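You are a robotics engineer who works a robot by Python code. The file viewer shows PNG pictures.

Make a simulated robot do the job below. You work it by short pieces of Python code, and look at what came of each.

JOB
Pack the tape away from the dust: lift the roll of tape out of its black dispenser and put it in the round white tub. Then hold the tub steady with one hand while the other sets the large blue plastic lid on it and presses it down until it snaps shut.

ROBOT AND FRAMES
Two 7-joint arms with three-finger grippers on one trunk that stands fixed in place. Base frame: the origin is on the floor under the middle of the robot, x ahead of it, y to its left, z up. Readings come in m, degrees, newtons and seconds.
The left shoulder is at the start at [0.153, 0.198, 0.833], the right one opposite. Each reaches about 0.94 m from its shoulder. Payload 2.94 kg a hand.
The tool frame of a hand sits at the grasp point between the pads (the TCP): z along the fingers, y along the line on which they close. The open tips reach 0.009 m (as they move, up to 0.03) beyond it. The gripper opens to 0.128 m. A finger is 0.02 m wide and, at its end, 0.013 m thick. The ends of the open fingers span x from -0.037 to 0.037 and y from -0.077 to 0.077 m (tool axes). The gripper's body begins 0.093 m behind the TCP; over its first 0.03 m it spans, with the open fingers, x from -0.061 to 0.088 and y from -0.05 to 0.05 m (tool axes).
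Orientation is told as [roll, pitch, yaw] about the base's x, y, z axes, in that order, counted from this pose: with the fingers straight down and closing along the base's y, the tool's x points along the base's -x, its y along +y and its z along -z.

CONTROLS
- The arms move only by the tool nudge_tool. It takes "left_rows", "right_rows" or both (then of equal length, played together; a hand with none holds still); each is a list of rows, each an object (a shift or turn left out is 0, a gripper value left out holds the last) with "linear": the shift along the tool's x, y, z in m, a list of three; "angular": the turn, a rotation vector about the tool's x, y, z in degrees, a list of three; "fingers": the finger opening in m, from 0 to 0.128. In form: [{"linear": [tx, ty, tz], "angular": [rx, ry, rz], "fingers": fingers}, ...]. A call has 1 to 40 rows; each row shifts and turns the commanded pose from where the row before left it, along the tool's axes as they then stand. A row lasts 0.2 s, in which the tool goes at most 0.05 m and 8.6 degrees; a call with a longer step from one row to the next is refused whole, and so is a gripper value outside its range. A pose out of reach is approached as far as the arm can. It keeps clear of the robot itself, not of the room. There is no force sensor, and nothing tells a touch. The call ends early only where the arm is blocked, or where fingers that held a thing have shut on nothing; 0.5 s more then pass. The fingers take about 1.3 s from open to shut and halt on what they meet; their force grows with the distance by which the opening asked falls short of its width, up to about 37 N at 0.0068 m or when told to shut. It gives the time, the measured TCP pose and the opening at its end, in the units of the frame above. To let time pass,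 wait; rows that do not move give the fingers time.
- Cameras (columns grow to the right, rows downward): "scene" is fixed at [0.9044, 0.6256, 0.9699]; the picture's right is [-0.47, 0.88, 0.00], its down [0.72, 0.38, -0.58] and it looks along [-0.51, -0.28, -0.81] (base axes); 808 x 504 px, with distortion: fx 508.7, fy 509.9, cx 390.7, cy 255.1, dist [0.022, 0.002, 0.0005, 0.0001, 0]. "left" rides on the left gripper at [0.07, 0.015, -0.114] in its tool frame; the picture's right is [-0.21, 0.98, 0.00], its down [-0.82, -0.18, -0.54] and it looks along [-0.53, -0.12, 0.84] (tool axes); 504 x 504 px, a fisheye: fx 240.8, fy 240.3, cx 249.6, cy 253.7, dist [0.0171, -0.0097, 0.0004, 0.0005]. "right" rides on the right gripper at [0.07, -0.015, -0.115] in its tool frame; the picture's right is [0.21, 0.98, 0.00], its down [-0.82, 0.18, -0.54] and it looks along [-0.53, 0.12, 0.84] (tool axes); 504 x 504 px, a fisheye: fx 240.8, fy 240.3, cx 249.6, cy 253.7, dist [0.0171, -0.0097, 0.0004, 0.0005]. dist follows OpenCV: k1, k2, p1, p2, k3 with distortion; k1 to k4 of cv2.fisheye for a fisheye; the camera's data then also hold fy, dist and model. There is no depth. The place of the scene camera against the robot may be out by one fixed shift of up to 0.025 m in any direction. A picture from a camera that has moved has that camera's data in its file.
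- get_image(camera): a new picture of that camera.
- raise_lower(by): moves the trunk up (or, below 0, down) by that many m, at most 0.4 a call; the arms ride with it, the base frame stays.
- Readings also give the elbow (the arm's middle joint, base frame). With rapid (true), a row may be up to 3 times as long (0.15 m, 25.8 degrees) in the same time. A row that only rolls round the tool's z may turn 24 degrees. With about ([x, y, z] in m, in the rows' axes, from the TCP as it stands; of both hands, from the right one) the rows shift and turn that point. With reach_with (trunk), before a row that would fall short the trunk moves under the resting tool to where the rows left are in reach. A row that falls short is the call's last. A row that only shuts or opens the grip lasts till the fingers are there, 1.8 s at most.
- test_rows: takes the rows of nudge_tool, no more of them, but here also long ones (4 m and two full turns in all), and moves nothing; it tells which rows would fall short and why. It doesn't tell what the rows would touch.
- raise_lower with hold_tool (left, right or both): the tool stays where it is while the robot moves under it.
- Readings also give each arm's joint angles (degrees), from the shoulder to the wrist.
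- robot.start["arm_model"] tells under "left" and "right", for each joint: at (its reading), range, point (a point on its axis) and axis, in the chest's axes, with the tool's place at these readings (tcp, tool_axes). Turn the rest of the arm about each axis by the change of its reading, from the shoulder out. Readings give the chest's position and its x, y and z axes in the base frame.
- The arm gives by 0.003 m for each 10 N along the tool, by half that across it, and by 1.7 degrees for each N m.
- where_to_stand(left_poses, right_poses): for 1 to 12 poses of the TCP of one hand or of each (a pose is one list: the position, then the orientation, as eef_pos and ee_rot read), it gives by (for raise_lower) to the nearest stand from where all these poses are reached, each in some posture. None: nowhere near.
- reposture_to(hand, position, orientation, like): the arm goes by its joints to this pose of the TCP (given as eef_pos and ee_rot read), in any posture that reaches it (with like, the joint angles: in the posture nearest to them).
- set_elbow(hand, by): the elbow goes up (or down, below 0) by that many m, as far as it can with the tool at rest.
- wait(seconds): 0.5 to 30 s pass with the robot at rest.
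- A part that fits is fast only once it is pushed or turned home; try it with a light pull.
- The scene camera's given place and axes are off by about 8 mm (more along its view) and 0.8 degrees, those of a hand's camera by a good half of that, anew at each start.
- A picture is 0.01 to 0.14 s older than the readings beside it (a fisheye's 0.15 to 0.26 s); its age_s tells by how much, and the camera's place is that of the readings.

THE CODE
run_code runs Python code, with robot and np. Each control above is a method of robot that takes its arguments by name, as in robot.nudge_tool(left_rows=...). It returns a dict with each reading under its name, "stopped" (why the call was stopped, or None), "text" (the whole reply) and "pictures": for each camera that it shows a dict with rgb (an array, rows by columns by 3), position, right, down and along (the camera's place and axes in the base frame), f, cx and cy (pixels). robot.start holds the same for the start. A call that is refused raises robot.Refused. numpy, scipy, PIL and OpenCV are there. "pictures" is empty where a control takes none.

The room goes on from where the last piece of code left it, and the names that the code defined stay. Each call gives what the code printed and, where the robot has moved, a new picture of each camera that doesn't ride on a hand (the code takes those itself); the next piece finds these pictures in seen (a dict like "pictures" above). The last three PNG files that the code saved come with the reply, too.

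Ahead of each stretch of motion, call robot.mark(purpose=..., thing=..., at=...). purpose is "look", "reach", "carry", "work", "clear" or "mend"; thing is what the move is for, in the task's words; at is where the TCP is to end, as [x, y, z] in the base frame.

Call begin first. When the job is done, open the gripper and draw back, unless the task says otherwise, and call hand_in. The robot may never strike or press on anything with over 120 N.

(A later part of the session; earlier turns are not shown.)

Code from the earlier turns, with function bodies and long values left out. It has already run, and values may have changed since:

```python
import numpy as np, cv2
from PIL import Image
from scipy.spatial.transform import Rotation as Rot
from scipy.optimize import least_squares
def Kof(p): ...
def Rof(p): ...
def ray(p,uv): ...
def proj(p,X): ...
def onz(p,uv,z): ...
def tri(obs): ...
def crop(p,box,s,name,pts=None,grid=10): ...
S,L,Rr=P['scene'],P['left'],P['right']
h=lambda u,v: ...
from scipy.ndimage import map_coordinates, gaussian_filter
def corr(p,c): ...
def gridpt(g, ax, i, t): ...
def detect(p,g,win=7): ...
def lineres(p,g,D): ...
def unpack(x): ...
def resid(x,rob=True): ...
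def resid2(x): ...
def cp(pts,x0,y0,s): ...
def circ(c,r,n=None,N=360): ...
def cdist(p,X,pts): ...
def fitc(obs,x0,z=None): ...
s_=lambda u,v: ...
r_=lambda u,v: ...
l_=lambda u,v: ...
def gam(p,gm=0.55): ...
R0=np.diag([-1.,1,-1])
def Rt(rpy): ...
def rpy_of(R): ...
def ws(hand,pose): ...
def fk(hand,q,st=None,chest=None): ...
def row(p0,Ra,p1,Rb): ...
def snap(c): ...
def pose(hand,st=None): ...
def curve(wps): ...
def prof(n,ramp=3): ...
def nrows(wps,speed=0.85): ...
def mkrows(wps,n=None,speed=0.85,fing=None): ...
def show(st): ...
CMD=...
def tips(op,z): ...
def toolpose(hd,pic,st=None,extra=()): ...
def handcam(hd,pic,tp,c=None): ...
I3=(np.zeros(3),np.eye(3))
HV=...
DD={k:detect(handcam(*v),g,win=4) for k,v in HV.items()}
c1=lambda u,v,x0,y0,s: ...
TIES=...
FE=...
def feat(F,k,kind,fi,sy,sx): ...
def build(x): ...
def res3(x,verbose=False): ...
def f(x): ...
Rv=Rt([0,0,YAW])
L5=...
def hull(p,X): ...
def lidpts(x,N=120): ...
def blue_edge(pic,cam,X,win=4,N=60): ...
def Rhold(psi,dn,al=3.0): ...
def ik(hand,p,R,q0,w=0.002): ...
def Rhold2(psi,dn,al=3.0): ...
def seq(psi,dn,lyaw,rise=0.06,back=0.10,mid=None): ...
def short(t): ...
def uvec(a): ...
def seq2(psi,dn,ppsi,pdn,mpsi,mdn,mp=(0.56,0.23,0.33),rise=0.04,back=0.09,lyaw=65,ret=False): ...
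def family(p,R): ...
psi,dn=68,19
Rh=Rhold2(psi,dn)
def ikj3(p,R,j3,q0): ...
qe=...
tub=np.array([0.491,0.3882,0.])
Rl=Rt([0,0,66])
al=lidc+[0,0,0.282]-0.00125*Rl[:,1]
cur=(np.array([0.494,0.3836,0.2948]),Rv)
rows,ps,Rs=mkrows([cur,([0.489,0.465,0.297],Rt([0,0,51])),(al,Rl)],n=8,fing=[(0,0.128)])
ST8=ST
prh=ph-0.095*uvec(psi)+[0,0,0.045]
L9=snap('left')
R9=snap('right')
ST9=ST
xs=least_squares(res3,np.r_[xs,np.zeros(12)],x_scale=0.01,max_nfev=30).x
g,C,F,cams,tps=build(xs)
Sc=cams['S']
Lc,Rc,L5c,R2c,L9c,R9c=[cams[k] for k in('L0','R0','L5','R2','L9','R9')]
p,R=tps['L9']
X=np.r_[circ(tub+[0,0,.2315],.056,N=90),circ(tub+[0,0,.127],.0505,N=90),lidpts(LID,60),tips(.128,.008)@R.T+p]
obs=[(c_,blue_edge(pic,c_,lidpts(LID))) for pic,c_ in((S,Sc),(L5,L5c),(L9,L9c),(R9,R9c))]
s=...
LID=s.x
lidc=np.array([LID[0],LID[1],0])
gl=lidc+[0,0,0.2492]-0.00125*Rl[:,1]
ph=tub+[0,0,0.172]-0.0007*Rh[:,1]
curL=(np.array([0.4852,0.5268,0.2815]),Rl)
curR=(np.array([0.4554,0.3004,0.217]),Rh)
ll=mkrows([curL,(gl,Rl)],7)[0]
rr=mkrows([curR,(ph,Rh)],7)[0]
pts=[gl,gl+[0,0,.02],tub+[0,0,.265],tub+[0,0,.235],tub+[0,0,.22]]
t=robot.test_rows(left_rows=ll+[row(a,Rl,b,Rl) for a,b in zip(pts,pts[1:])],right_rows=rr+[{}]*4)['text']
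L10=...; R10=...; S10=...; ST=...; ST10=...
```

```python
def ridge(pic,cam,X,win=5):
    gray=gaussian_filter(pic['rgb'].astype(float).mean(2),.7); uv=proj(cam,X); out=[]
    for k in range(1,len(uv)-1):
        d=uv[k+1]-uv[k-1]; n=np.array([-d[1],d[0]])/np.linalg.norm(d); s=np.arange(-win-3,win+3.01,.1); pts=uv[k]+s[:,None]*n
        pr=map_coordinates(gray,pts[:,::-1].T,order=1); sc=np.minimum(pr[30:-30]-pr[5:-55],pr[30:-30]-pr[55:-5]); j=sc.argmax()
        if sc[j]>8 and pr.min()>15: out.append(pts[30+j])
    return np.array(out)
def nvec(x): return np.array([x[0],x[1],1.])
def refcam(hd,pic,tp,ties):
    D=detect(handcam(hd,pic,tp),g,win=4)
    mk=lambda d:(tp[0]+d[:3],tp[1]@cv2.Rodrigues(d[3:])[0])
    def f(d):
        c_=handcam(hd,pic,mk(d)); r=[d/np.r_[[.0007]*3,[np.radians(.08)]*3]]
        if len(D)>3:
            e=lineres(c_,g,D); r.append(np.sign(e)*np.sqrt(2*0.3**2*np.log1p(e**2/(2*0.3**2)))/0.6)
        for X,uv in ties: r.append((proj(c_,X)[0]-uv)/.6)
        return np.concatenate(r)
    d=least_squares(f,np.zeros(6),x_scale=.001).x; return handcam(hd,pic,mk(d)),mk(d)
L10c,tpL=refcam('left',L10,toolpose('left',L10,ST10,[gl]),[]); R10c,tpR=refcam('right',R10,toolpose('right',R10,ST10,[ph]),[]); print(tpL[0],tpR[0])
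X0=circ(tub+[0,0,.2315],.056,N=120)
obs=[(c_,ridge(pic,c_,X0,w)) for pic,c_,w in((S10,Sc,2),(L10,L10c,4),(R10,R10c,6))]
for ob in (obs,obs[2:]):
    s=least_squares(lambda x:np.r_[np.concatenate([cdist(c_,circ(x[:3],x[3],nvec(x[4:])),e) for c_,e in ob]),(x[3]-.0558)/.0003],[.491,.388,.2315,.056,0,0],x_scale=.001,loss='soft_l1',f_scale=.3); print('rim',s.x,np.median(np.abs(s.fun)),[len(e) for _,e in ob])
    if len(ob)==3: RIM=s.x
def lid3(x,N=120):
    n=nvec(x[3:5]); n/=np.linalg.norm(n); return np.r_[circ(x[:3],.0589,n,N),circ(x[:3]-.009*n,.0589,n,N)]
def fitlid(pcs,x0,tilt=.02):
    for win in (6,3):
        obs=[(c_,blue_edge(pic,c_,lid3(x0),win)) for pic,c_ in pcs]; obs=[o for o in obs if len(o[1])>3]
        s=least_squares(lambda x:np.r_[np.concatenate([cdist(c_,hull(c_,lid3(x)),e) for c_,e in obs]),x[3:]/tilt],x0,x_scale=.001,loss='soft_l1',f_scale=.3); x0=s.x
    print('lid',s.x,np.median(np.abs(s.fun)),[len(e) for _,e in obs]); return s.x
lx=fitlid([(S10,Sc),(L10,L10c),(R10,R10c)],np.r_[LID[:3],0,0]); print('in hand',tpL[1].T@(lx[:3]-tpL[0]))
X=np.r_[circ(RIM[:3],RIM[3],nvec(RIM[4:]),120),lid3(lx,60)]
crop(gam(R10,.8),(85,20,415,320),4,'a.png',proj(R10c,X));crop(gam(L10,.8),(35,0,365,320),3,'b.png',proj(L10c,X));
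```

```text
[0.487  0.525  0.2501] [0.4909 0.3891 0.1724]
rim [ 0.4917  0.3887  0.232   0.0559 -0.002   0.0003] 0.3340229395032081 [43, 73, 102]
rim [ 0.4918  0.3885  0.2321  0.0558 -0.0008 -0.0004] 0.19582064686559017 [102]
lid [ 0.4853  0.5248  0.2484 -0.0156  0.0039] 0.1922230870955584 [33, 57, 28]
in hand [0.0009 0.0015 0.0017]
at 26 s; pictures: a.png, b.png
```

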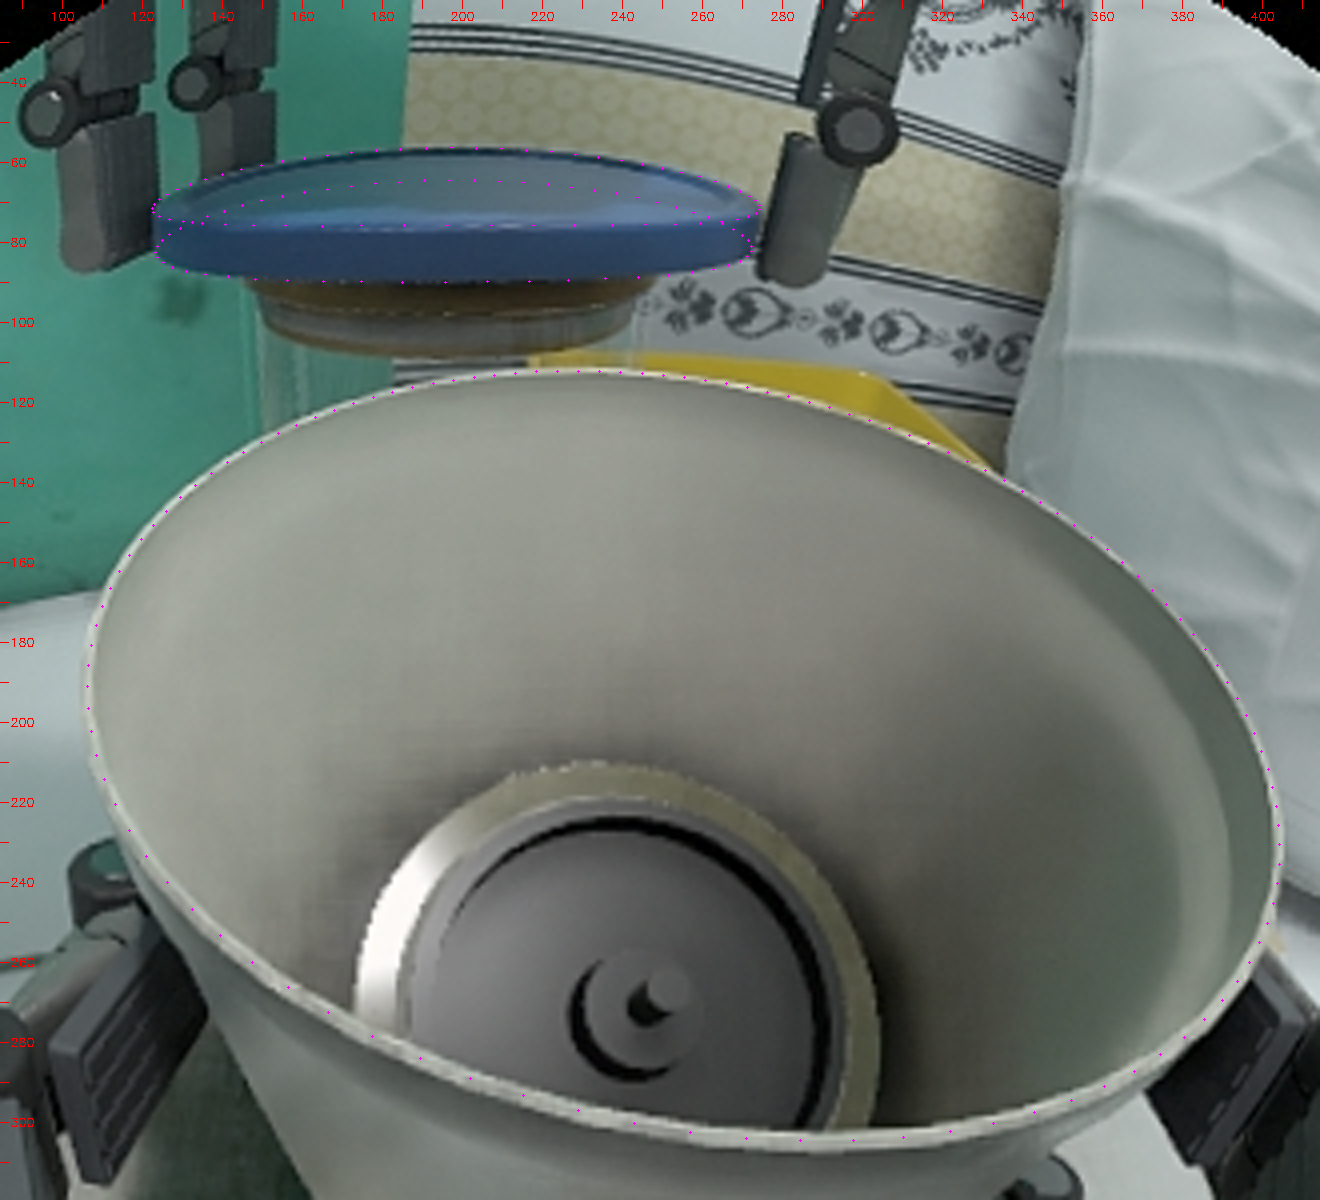

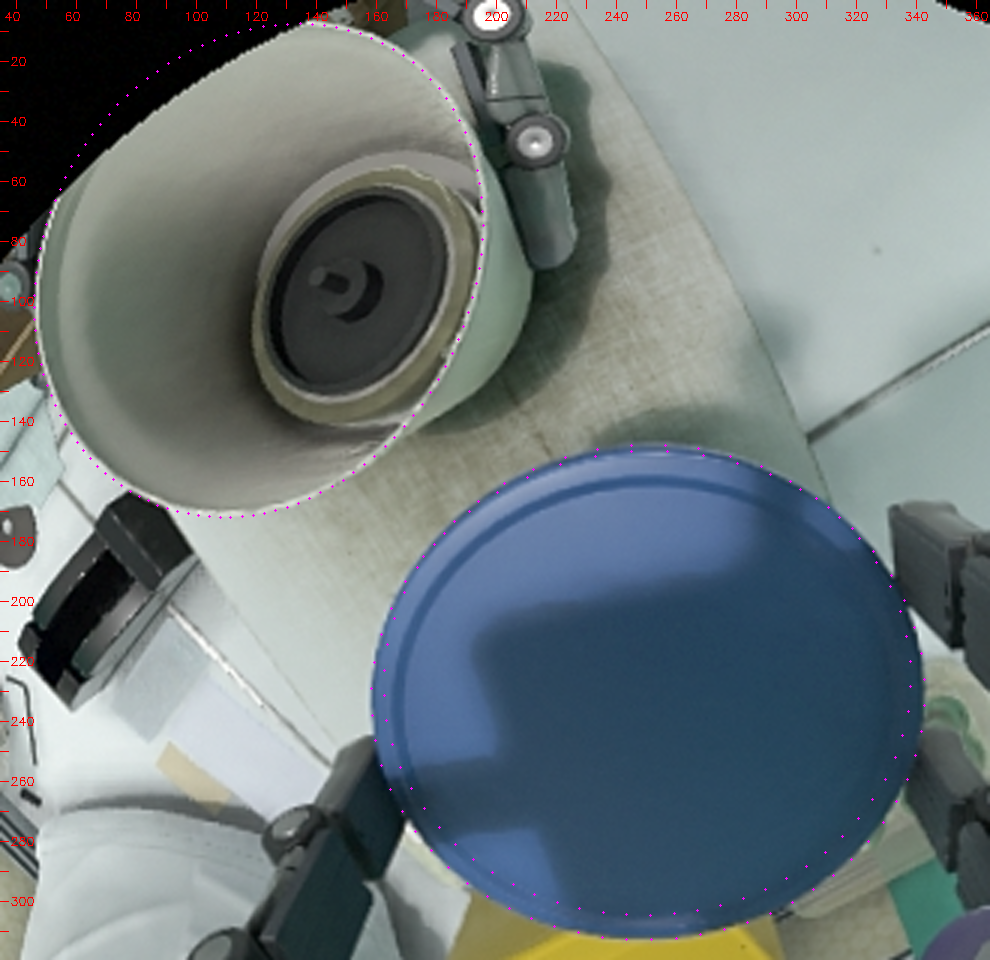

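```python
cur=(tpL[0].copy(),Rl)
hov=cur[0]+np.array([RIM[0]-lx[0],RIM[1]-lx[1],0.001])
robot.mark(purpose='carry',thing='large blue plastic lid',at=(hov-[0,0,.012]).tolist())
w=[cur,(cur[0]+[0,-0.001,0.016],Rl),(cur[0]+[0.001,-0.025,0.026],Rl),(hov+[-0.001,0.02,0.014],Rl),(hov,Rl)]
rows,ps,Rs=mkrows(w,n=11); print(ps)
ST=robot.nudge_tool(left_rows=rows); show(ST); CMD['left']=(hov,Rl); print(hov)
def look(x0):
    Lp,Rp,Sp=snap('left'),snap('right'),snap('scene')
    tl=toolpose('left',Lp,ST); print('tcp',tl[0],'fk',fk('left',ST['left_joint angles'])[0])
    return Lp,Rp,Sp,tl
L11,R11,S11,tl=look(None); ST11=ST
e=ridge(R11,R10c,circ(RIM[:3],RIM[3],N=120),5)
s=least_squares(lambda x:cdist(R10c,circ(x[:3],.0558),e),RIM[:3],x_scale=.001,loss='cauchy',f_scale=.3); print('rim',s.x,np.median(np.abs(s.fun)),len(e))
lx2=fitlid([(S11,Sc),(R11,R10c)],np.r_[lx[:3]+tl[0]-tpL[0],lx[3:]])
X=np.r_[circ(RIM[:3],RIM[3],nvec(RIM[4:]),120),lid3(lx2,90)]
crop(gam(R11,.8),(30,0,480,350),3,'a.png',proj(R10c,X));crop(gam(L11,.8),(0,0,504,504),2,'b.png',grid=0);crop(gam(S11,.8),(310,190,530,370),5,'c.png',proj(Sc,X[::3]));
```

```text
[[0.487  0.525  0.2501]
 [0.487  0.5249 0.2554]
 [0.487  0.5238 0.2667]
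 [0.4876 0.5089 0.2749]
 [0.4884 0.4907 0.276 ]
 [0.4892 0.4724 0.2751]
 [0.4901 0.4542 0.2733]
 [0.491  0.436  0.2708]
 [0.4919 0.4181 0.2673]
 [0.4928 0.4017 0.2617]
 [0.4932 0.3928 0.2546]
 [0.4934 0.3889 0.2511]]
stopped None t 28.4 chest [0.1526, -0.0011, 0.8042]
left [0.4941, 0.3876, 0.2529] [0.0, 0.1, 65.7] 0.1168 [30.8, 65.2, -7.6, 105.7, 54.0, -74.7, 92.9] [0.1985, 0.5133, 0.5958]
right [0.4913, 0.3883, 0.1725] [-8.9, 70.7, -120.3] 0.1056 [85.1, -3.8, -101.1, 34.1, -97.0, -26.4, -19.7] [0.3599, -0.0505, 0.4931]
[0.4934 0.3889 0.2511]
tcp [0.4931 0.3886 0.2529] fk [0.4936 0.387  0.2522]
rim [0.4647 0.4705 0.1445] 7.081318295328824e-13 3
lid [ 0.4924  0.3875  0.2503 -0.026   0.0015] 0.5478382698610947 [28, 39]
at 28 s; pictures: scene, a.png, b.png, c.png
```

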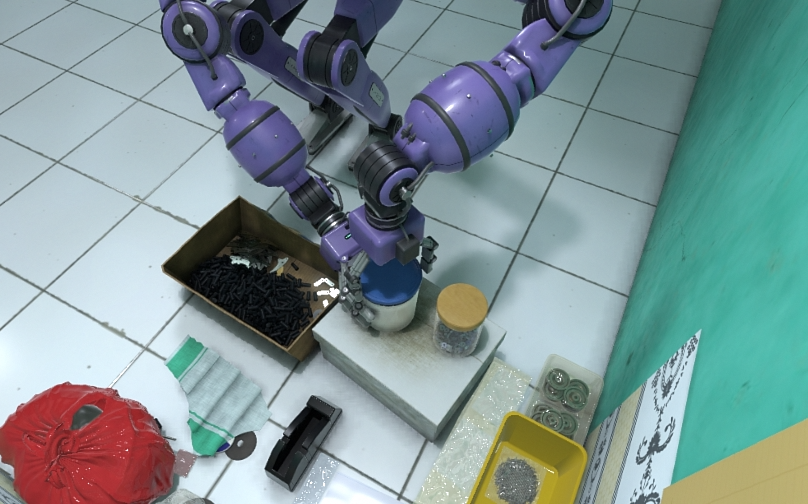

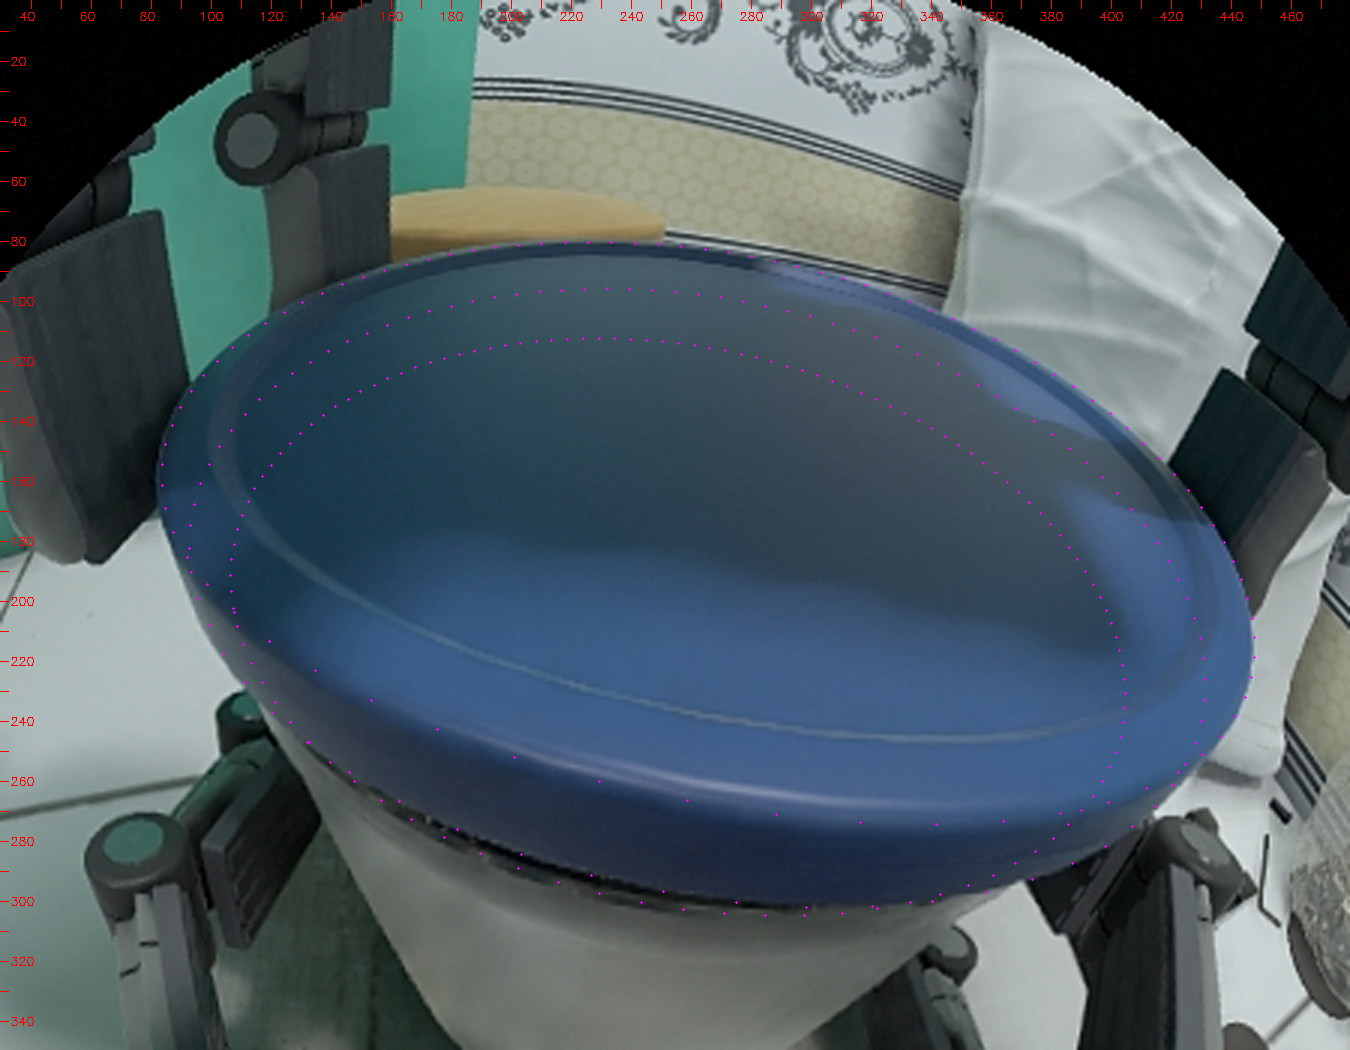

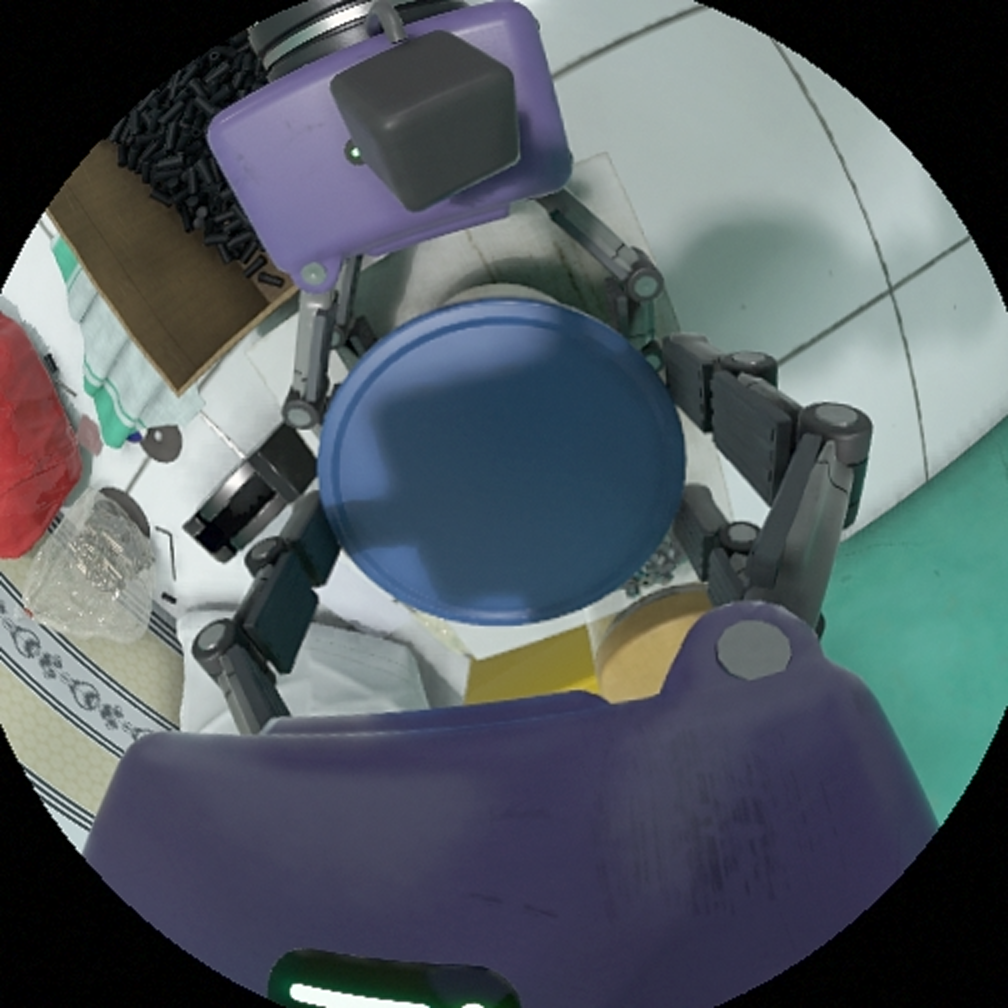

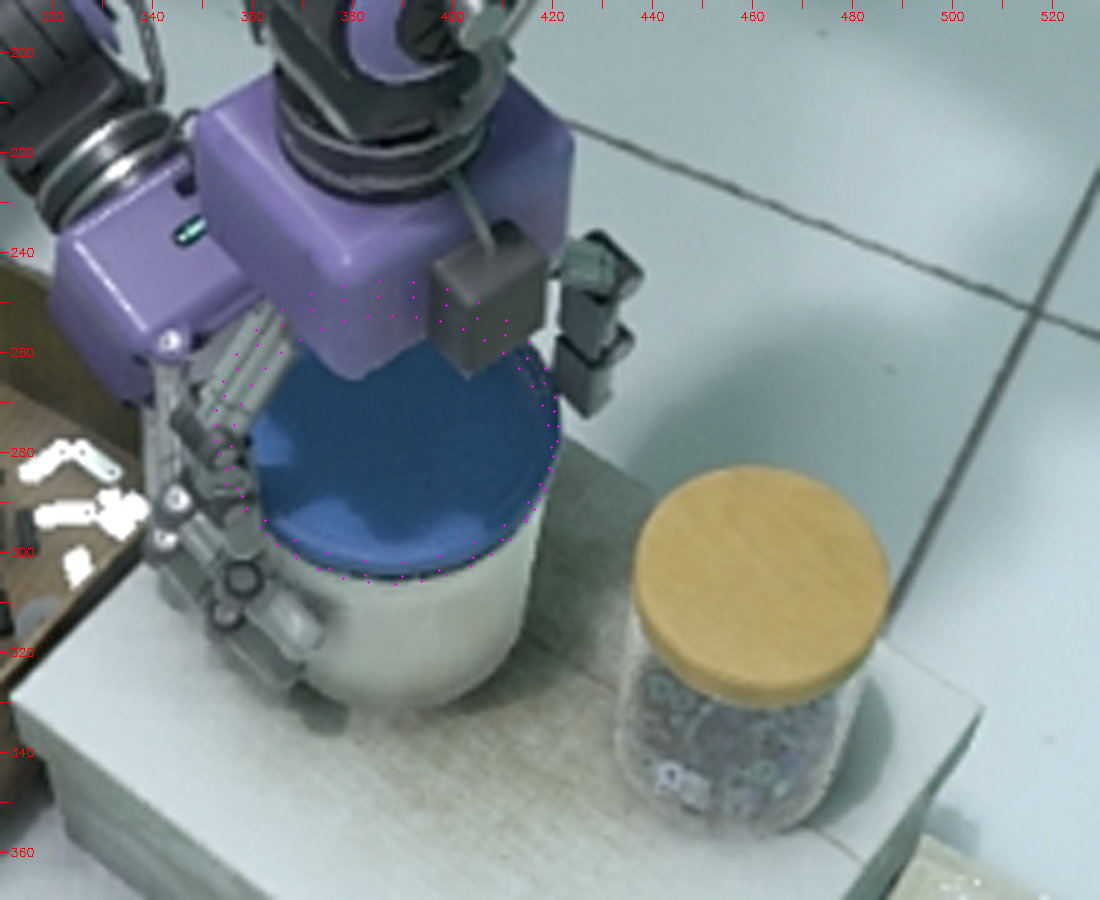

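```python
def grad_edge(pic,cam,X,win=3,step=2):
    G=gaussian_filter(pic['rgb'].astype(float),(.6,.6,0)); uv=proj(cam,X); out=[]
    for k in range(1,len(uv)-1,step):
        d=uv[k+1]-uv[k-1]; n=np.array([-d[1],d[0]])/np.linalg.norm(d); s=np.arange(-win,win+.01,.1); pts=uv[k]+s[:,None]*n
        col=np.stack([map_coordinates(G[...,i],pts[:,::-1].T,order=1) for i in range(3)],1)
        gr=np.linalg.norm(np.gradient(gaussian_filter(col,(4,0)),axis=0),axis=1); j=gr.argmax()
        if gr[j]>1.2 and 5<j<len(s)-6: out.append(pts[j])
    return np.array(out)
ringR=cp([(270,550),(330,592),(400,626),(500,663),(600,693),(700,715),(800,731),(900,739),(1000,738),(1080,725),(1140,700)],30,0,3)
def lidm(x,N=160):
    n=nvec(x[3:5]); n/=np.linalg.norm(n); r=.0589; return np.r_[circ(x[:3],r-.001,n,N),circ(x[:3]-.001*n,r,n,N),circ(x[:3]-x[5]*n,r,n,N)]
x0=np.r_[lx2,.009,.052]
sil=grad_edge(R11,R10c,hull(R10c,lidm(x0)))
def f(x): return np.r_[cdist(R10c,hull(R10c,lidm(x)),sil),cdist(R10c,circ(x[:3],x[6],nvec(x[3:5])),ringR),(x[5]-.009)/.001]
s=least_squares(f,x0,x_scale=.001,loss='cauchy',f_scale=.4); lx3=s.x; print(s.x,np.median(np.abs(s.fun)),len(sil))
Lh=handcam('left',L11,tl); silL=grad_edge(L11,Lh,hull(Lh,lidm(lx3)))
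s=least_squares(lambda x:cdist(Lh,hull(Lh,lidm(np.r_[x,lx3[5]])),silL),lx3[:5],x_scale=.001,loss='cauchy',f_scale=.4); print('left cam',s.x,np.median(np.abs(s.fun)))
print(RIM)
```

```text
[ 0.4919  0.3873  0.2509 -0.0219  0.0096  0.0092  0.0541] 0.20728908278434705 74
left cam [ 0.4911  0.3883  0.252  -0.029   0.0058] 0.15560330095703748
[ 0.4917  0.3887  0.232   0.0559 -0.002   0.0003]
at 28 s; pictures: none, as the robot has not moved
```

```python
cur=(np.array([0.4936,0.3879,0.2528]),Rl)
Rl2=Rot.from_rotvec([0.008,0.022,0]).as_matrix()@Rl
seat=cur[0]+[-0.0001,0.0012,-0.0165]
robot.mark(purpose='carry',thing='large blue plastic lid',at=seat.tolist())
rows,ps,Rs=mkrows([cur,(cur[0]+[-0.0001,0.0012,-0.005],Rl2),(seat,Rl2)],n=5)
ST=robot.nudge_tool(left_rows=rows); show(ST); CMD['left']=(seat,Rl2); print(seat)
L12,R12,S12,tl=look(None); ST12=ST
def lidfitR(pic,x0):
    x0=np.array(x0)
    for win in (7,4,2.5):
        sil=grad_edge(pic,R10c,hull(R10c,lidm(np.r_[x0,lx3[5]])),win)
        s=least_squares(lambda x:cdist(R10c,hull(R10c,lidm(np.r_[x,lx3[5]])),sil),x0,x_scale=.001,loss='cauchy',f_scale=win/6); x0=s.x
    print('lid',x0,np.median(np.abs(s.fun)),len(sil)); return x0
l12=lidfitR(R12,[0.4918,0.3885,tl[0][2]-0.002,0,0])
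crop(gam(R12,.8),(30,30,480,400),3,'a.png',proj(R10c,lidm(np.r_[l12,lx3[5]],60)));crop(gam(S12,.8),(310,190,530,370),5,'c.png');
```

```text
stopped None t 29.7 chest [0.1523, -0.0013, 0.8043]
left [0.494, 0.3881, 0.2388] [1.3, 0.3, 65.7] 0.1168 [32.7, 63.9, -9.5, 102.9, 53.4, -74.9, 91.8] [0.2041, 0.5075, 0.5884]
right [0.4912, 0.3877, 0.1719] [-9.0, 70.7, -120.3] 0.1056 [85.2, -4.0, -101.4, 33.7, -97.2, -26.5, -19.0] [0.3556, -0.048, 0.4918]
[0.4935 0.3891 0.2363]
tcp [0.493  0.3883 0.2386] fk [0.4944 0.3876 0.2376]
lid [0.4916 0.3882 0.237  0.0019 0.0043] 0.1686438808990645 77
at 30 s; pictures: scene, a.png, c.png
```

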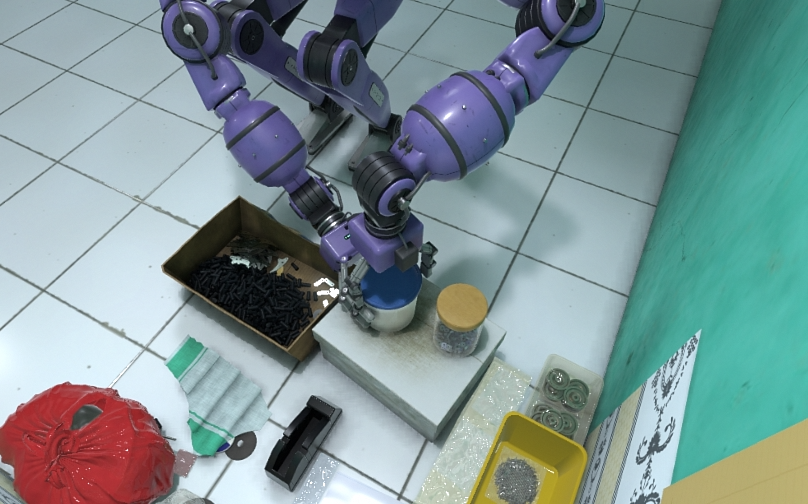

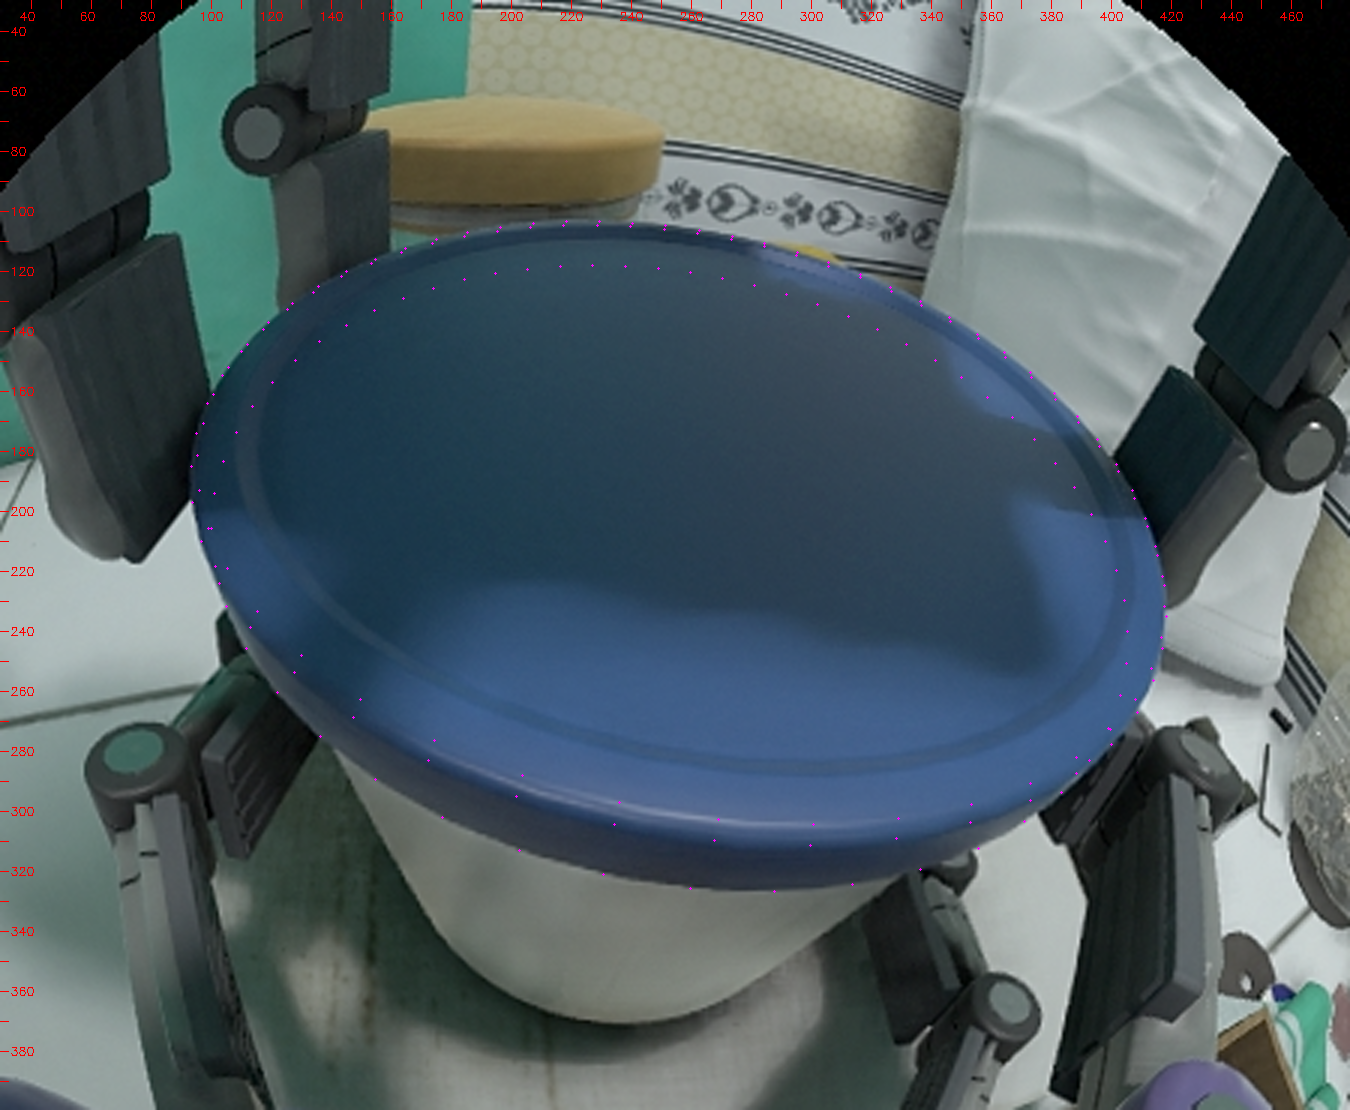

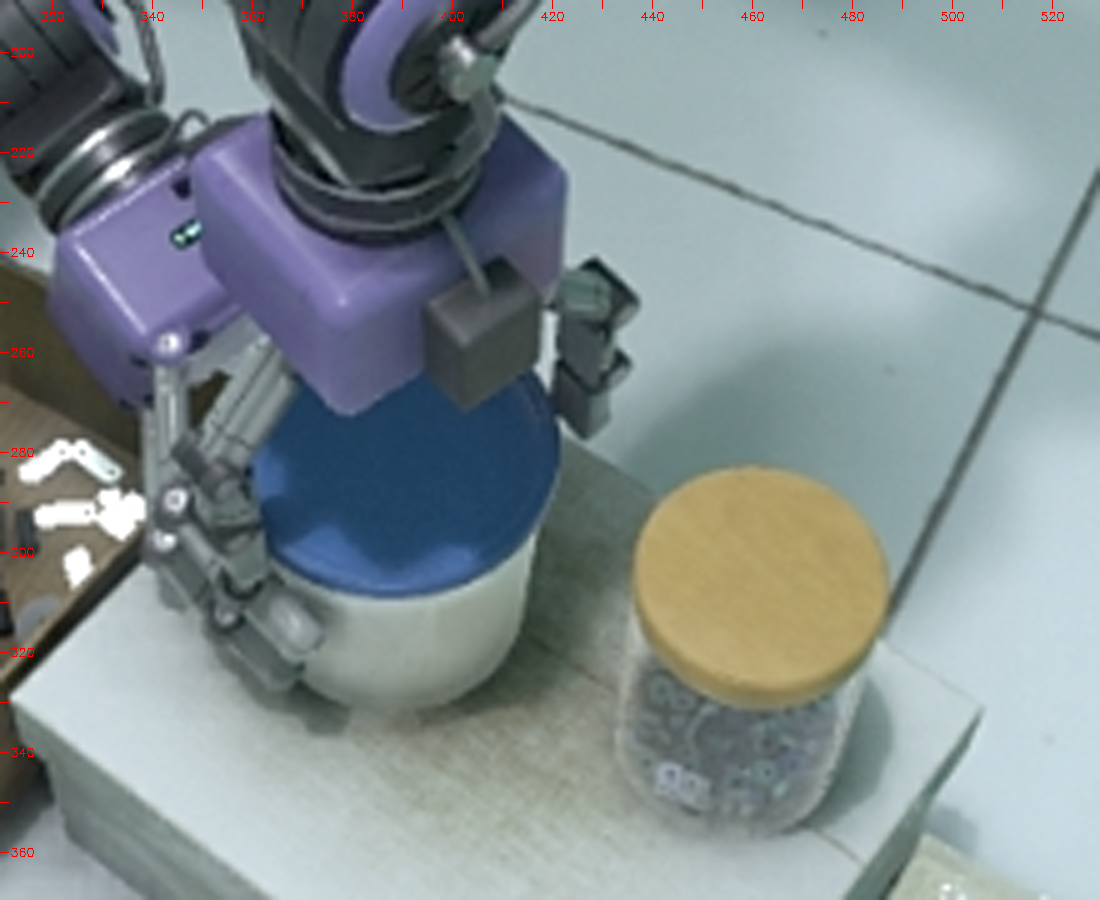

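```python
robot.mark(purpose='work',thing='large blue plastic lid',at=[float(seat[0]),float(seat[1]),0.2355])
rows=[{'linear':(Rl2.T@np.array([0,0,-d])).tolist()} for d in (0.003,0.003,0.003,0.002)]+[{}]
ST=robot.nudge_tool(left_rows=rows); show(ST); CMD['left']=(seat-[0,0,.011],Rl2); print(CMD['left'][0])
L13,R13,S13,tl=look(None); ST13=ST
l13=lidfitR(R13,l12-[0,0,.002,0,0])
crop(gam(R13,.8),(30,30,480,400),3,'a.png',proj(R10c,lidm(np.r_[l12,lx3[5]],60)));crop(gam(S13,.8),(310,190,530,370),5,'c.png');
```

```text
stopped None t 30.7 chest [0.1518, -0.0016, 0.8044]
left [0.4942, 0.3882, 0.2326] [1.7, 0.4, 65.7] 0.1168 [33.4, 63.3, -10.2, 101.8, 53.1, -74.9, 91.3] [0.2067, 0.5038, 0.5854]
right [0.4916, 0.3877, 0.17] [-8.8, 70.6, -120.2] 0.1052 [85.2, -4.3, -101.6, 33.1, -97.3, -26.5, -18.6] [0.3544, -0.0479, 0.4921]
[0.4935 0.3891 0.2253]
tcp [0.4944 0.389  0.2323] fk [0.4945 0.3873 0.232 ]
lid [0.4914 0.3878 0.2359 0.0027 0.0067] 0.1648121115713985 77
at 31 s; pictures: scene, a.png, c.png
```

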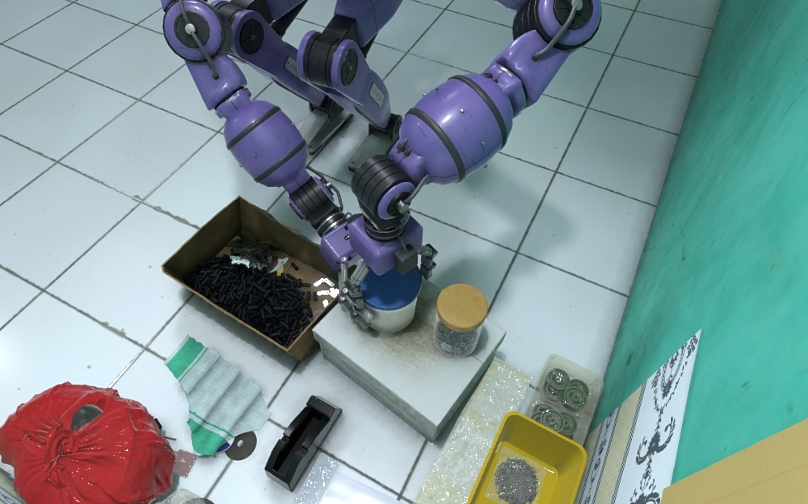

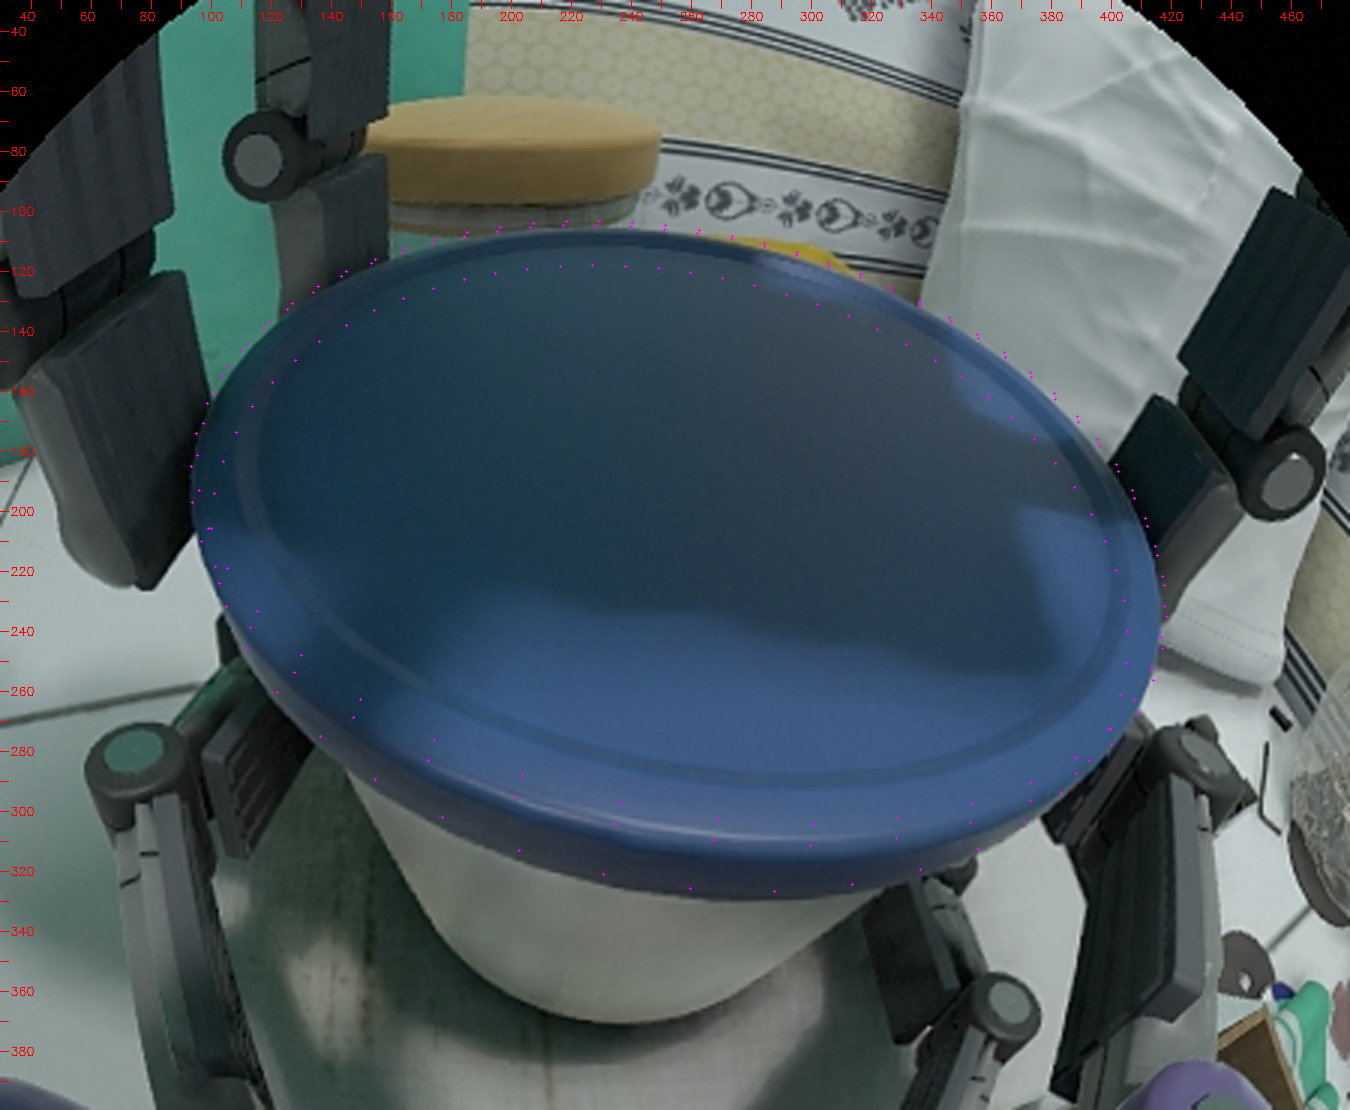

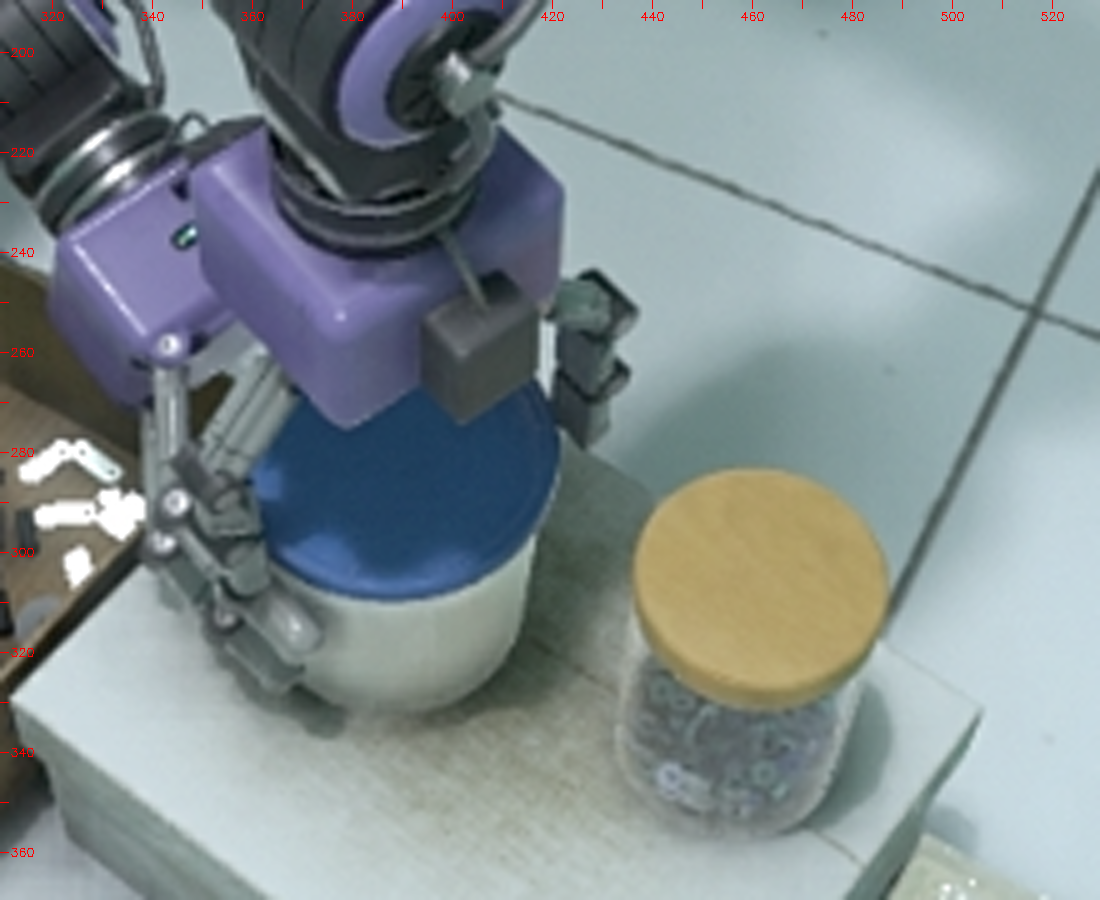

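```python
capS=cp([(636,560),(655,508),(700,477),(760,466),(820,481),(870,527),(889,585)],310,190,5)
capR=cp([(375,107),(420,99),(480,96),(550,100),(610,110),(655,125),(640,144),(590,150),(520,150),(450,145),(400,136)],30,30,3)
print('cap',fitc([(Sc,capS),(R10c,capR)],[.485,.525,.243,.043]))
Lh=handcam('left',L13,tl)
for pic in (L10,L11,L12,L13):
    c_=handcam('left',pic,(np.zeros(3),R0)); x=np.array([0,0.0015,0.0,0,0])
    for win in (6,3):
        sl=grad_edge(pic,c_,hull(c_,lidm(np.r_[x,lx3[5]])),win)
        x=least_squares(lambda x:cdist(c_,hull(c_,lidm(np.r_[x,lx3[5]])),sl),x,x_scale=.001,loss='cauchy',f_scale=.4).x
    print('in hand',x)
a=[crop(gam(p,.8),(335,270,425,345),7,'a.png') for p in (S10,S12,S13)]
Image.fromarray(np.hstack(a)).save('a.png'); crop(gam(L13,.7),(110,60,400,330),4,'b.png');
```

```text
cap (array([0.4853, 0.5253, 0.2438, 0.0425]), np.float64(0.9332304460607854))
in hand [-0.001   0.0016 -0.0007 -0.0075  0.0212]
in hand [-0.0011  0.0017 -0.0008 -0.0115  0.0251]
in hand [-0.0012  0.0019 -0.0009 -0.012   0.03  ]
in hand [-0.0019  0.0017  0.0029 -0.0105  0.034 ]
at 31 s; pictures: a.png, b.png
```

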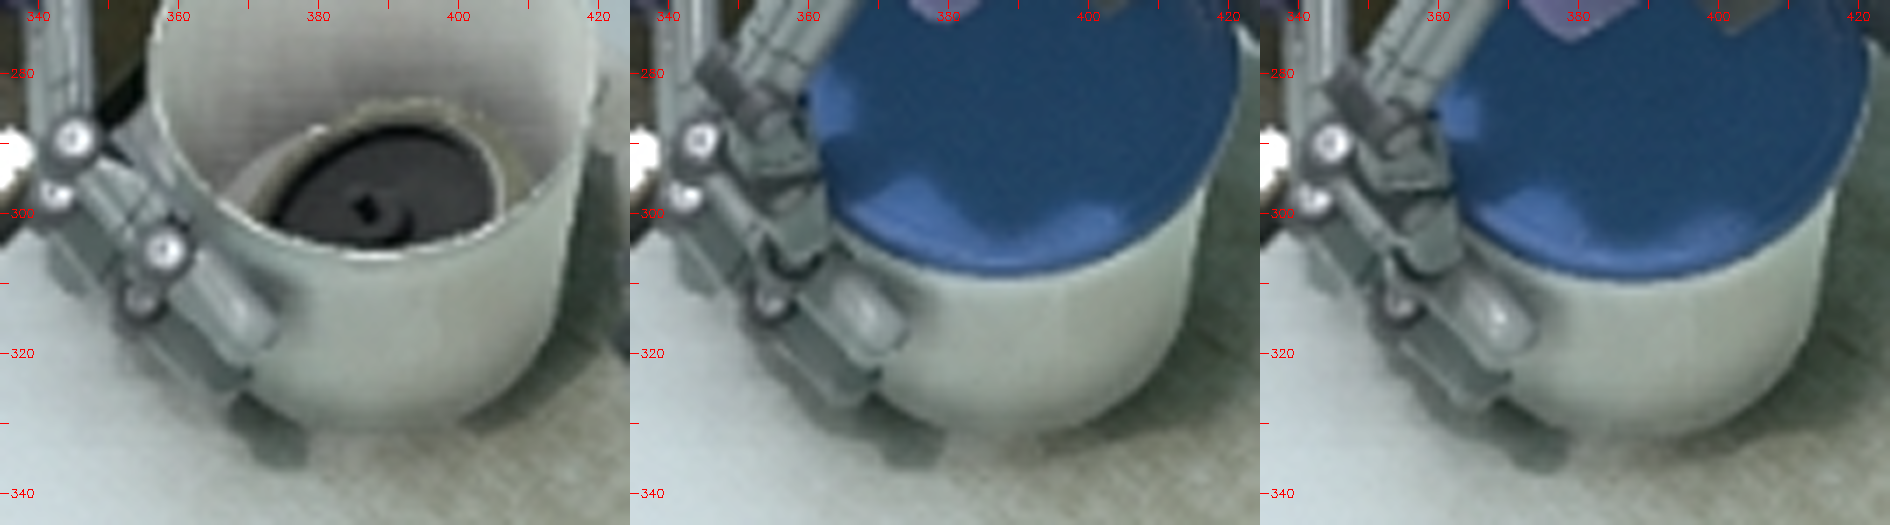

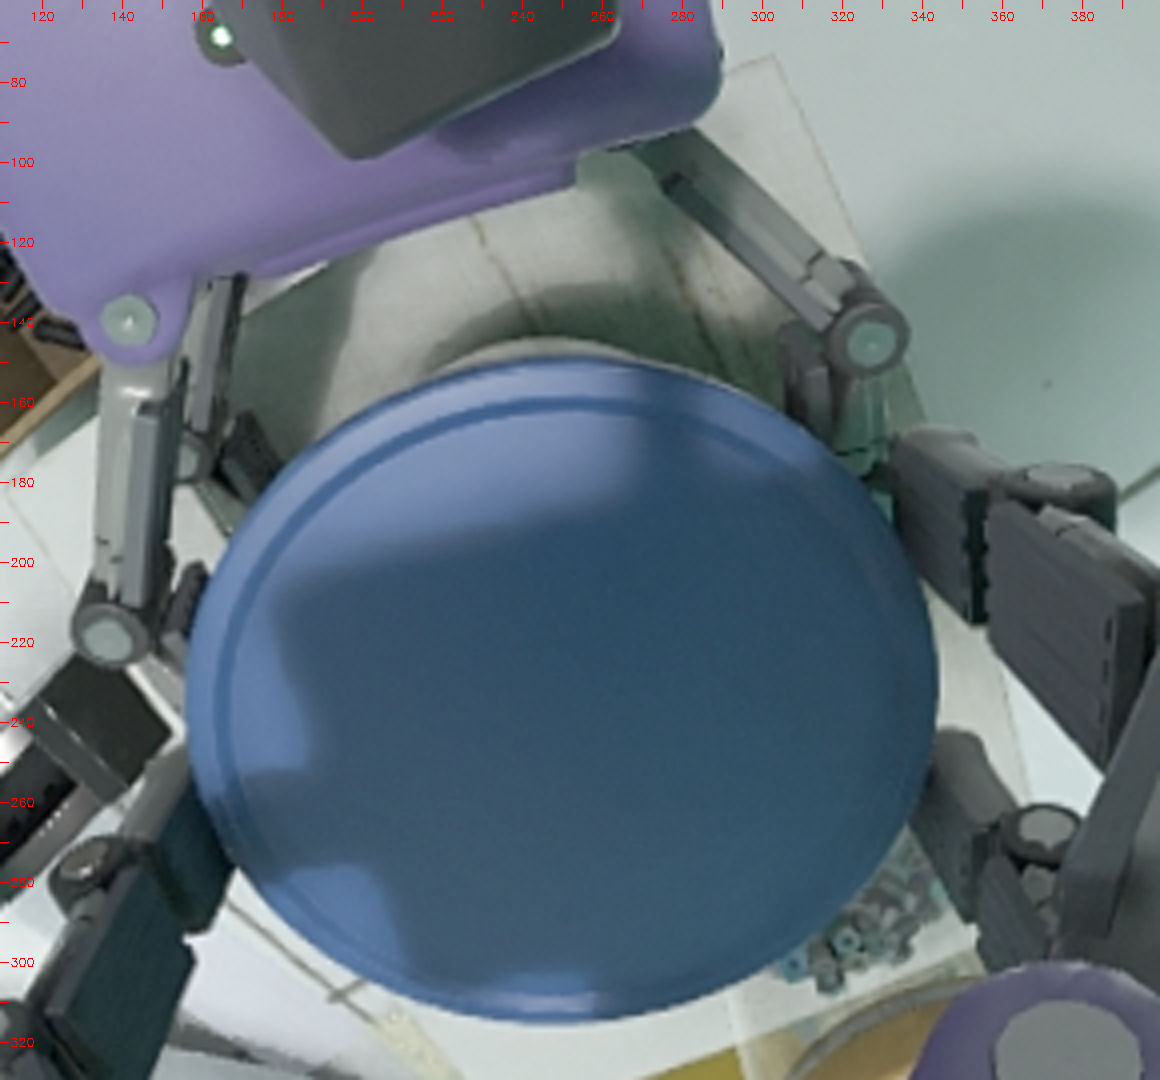

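```python
robot.mark(purpose='work',thing='large blue plastic lid',at=[float(seat[0]),float(seat[1]),0.2345])
rows=[{'linear':(Rl2.T@np.array([0,0,d])).tolist()} for d in (0.004,0.004,0.003)]+[{}]
ST=robot.nudge_tool(left_rows=rows); show(ST); CMD['left']=(seat,Rl2); print(CMD['left'][0])
L14,R14,S14,tl=look(None); ST14=ST
l14=lidfitR(R14,l13+[0,0,.001,0,0])
def inhand(pic):
    c_=handcam('left',pic,(np.zeros(3),R0)); x=np.array([0,0.0015,0.002,0,0])
    for win in (6,3):
        sl=grad_edge(pic,c_,hull(c_,lidm(np.r_[x,lx3[5]])),win)
        x=least_squares(lambda x:cdist(c_,hull(c_,lidm(np.r_[x,lx3[5]])),sl),x,x_scale=.001,loss='cauchy',f_scale=.4).x
    print('in hand',x)
inhand(L14)
crop(gam(R14,.8),(30,30,480,400),3,'a.png',proj(R10c,lidm(np.r_[l13,lx3[5]],60)));crop(gam(S14,.8),(310,190,530,370),5,'c.png');
```

```text
stopped None t 31.8 chest [0.1525, -0.0012, 0.8043]
left [0.4945, 0.3892, 0.2342] [1.5, 0.2, 65.7] 0.1168 [33.1, 63.5, -9.9, 102.3, 52.9, -74.9, 91.6] [0.2054, 0.5061, 0.5852]
right [0.4921, 0.3892, 0.172] [-8.8, 70.8, -120.2] 0.1052 [85.2, -4.1, -101.3, 33.7, -97.1, -26.6, -19.3] [0.3561, -0.0484, 0.4905]
[0.4935 0.3891 0.2363]
tcp [0.4941 0.39   0.2346] fk [0.4951 0.3881 0.2338]
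lid [0.4914 0.3879 0.2359 0.0034 0.0074] 0.1592560947179537 76
in hand [-0.0018  0.0019  0.003  -0.0055  0.033 ]
at 32 s; pictures: scene, a.png, c.png
```

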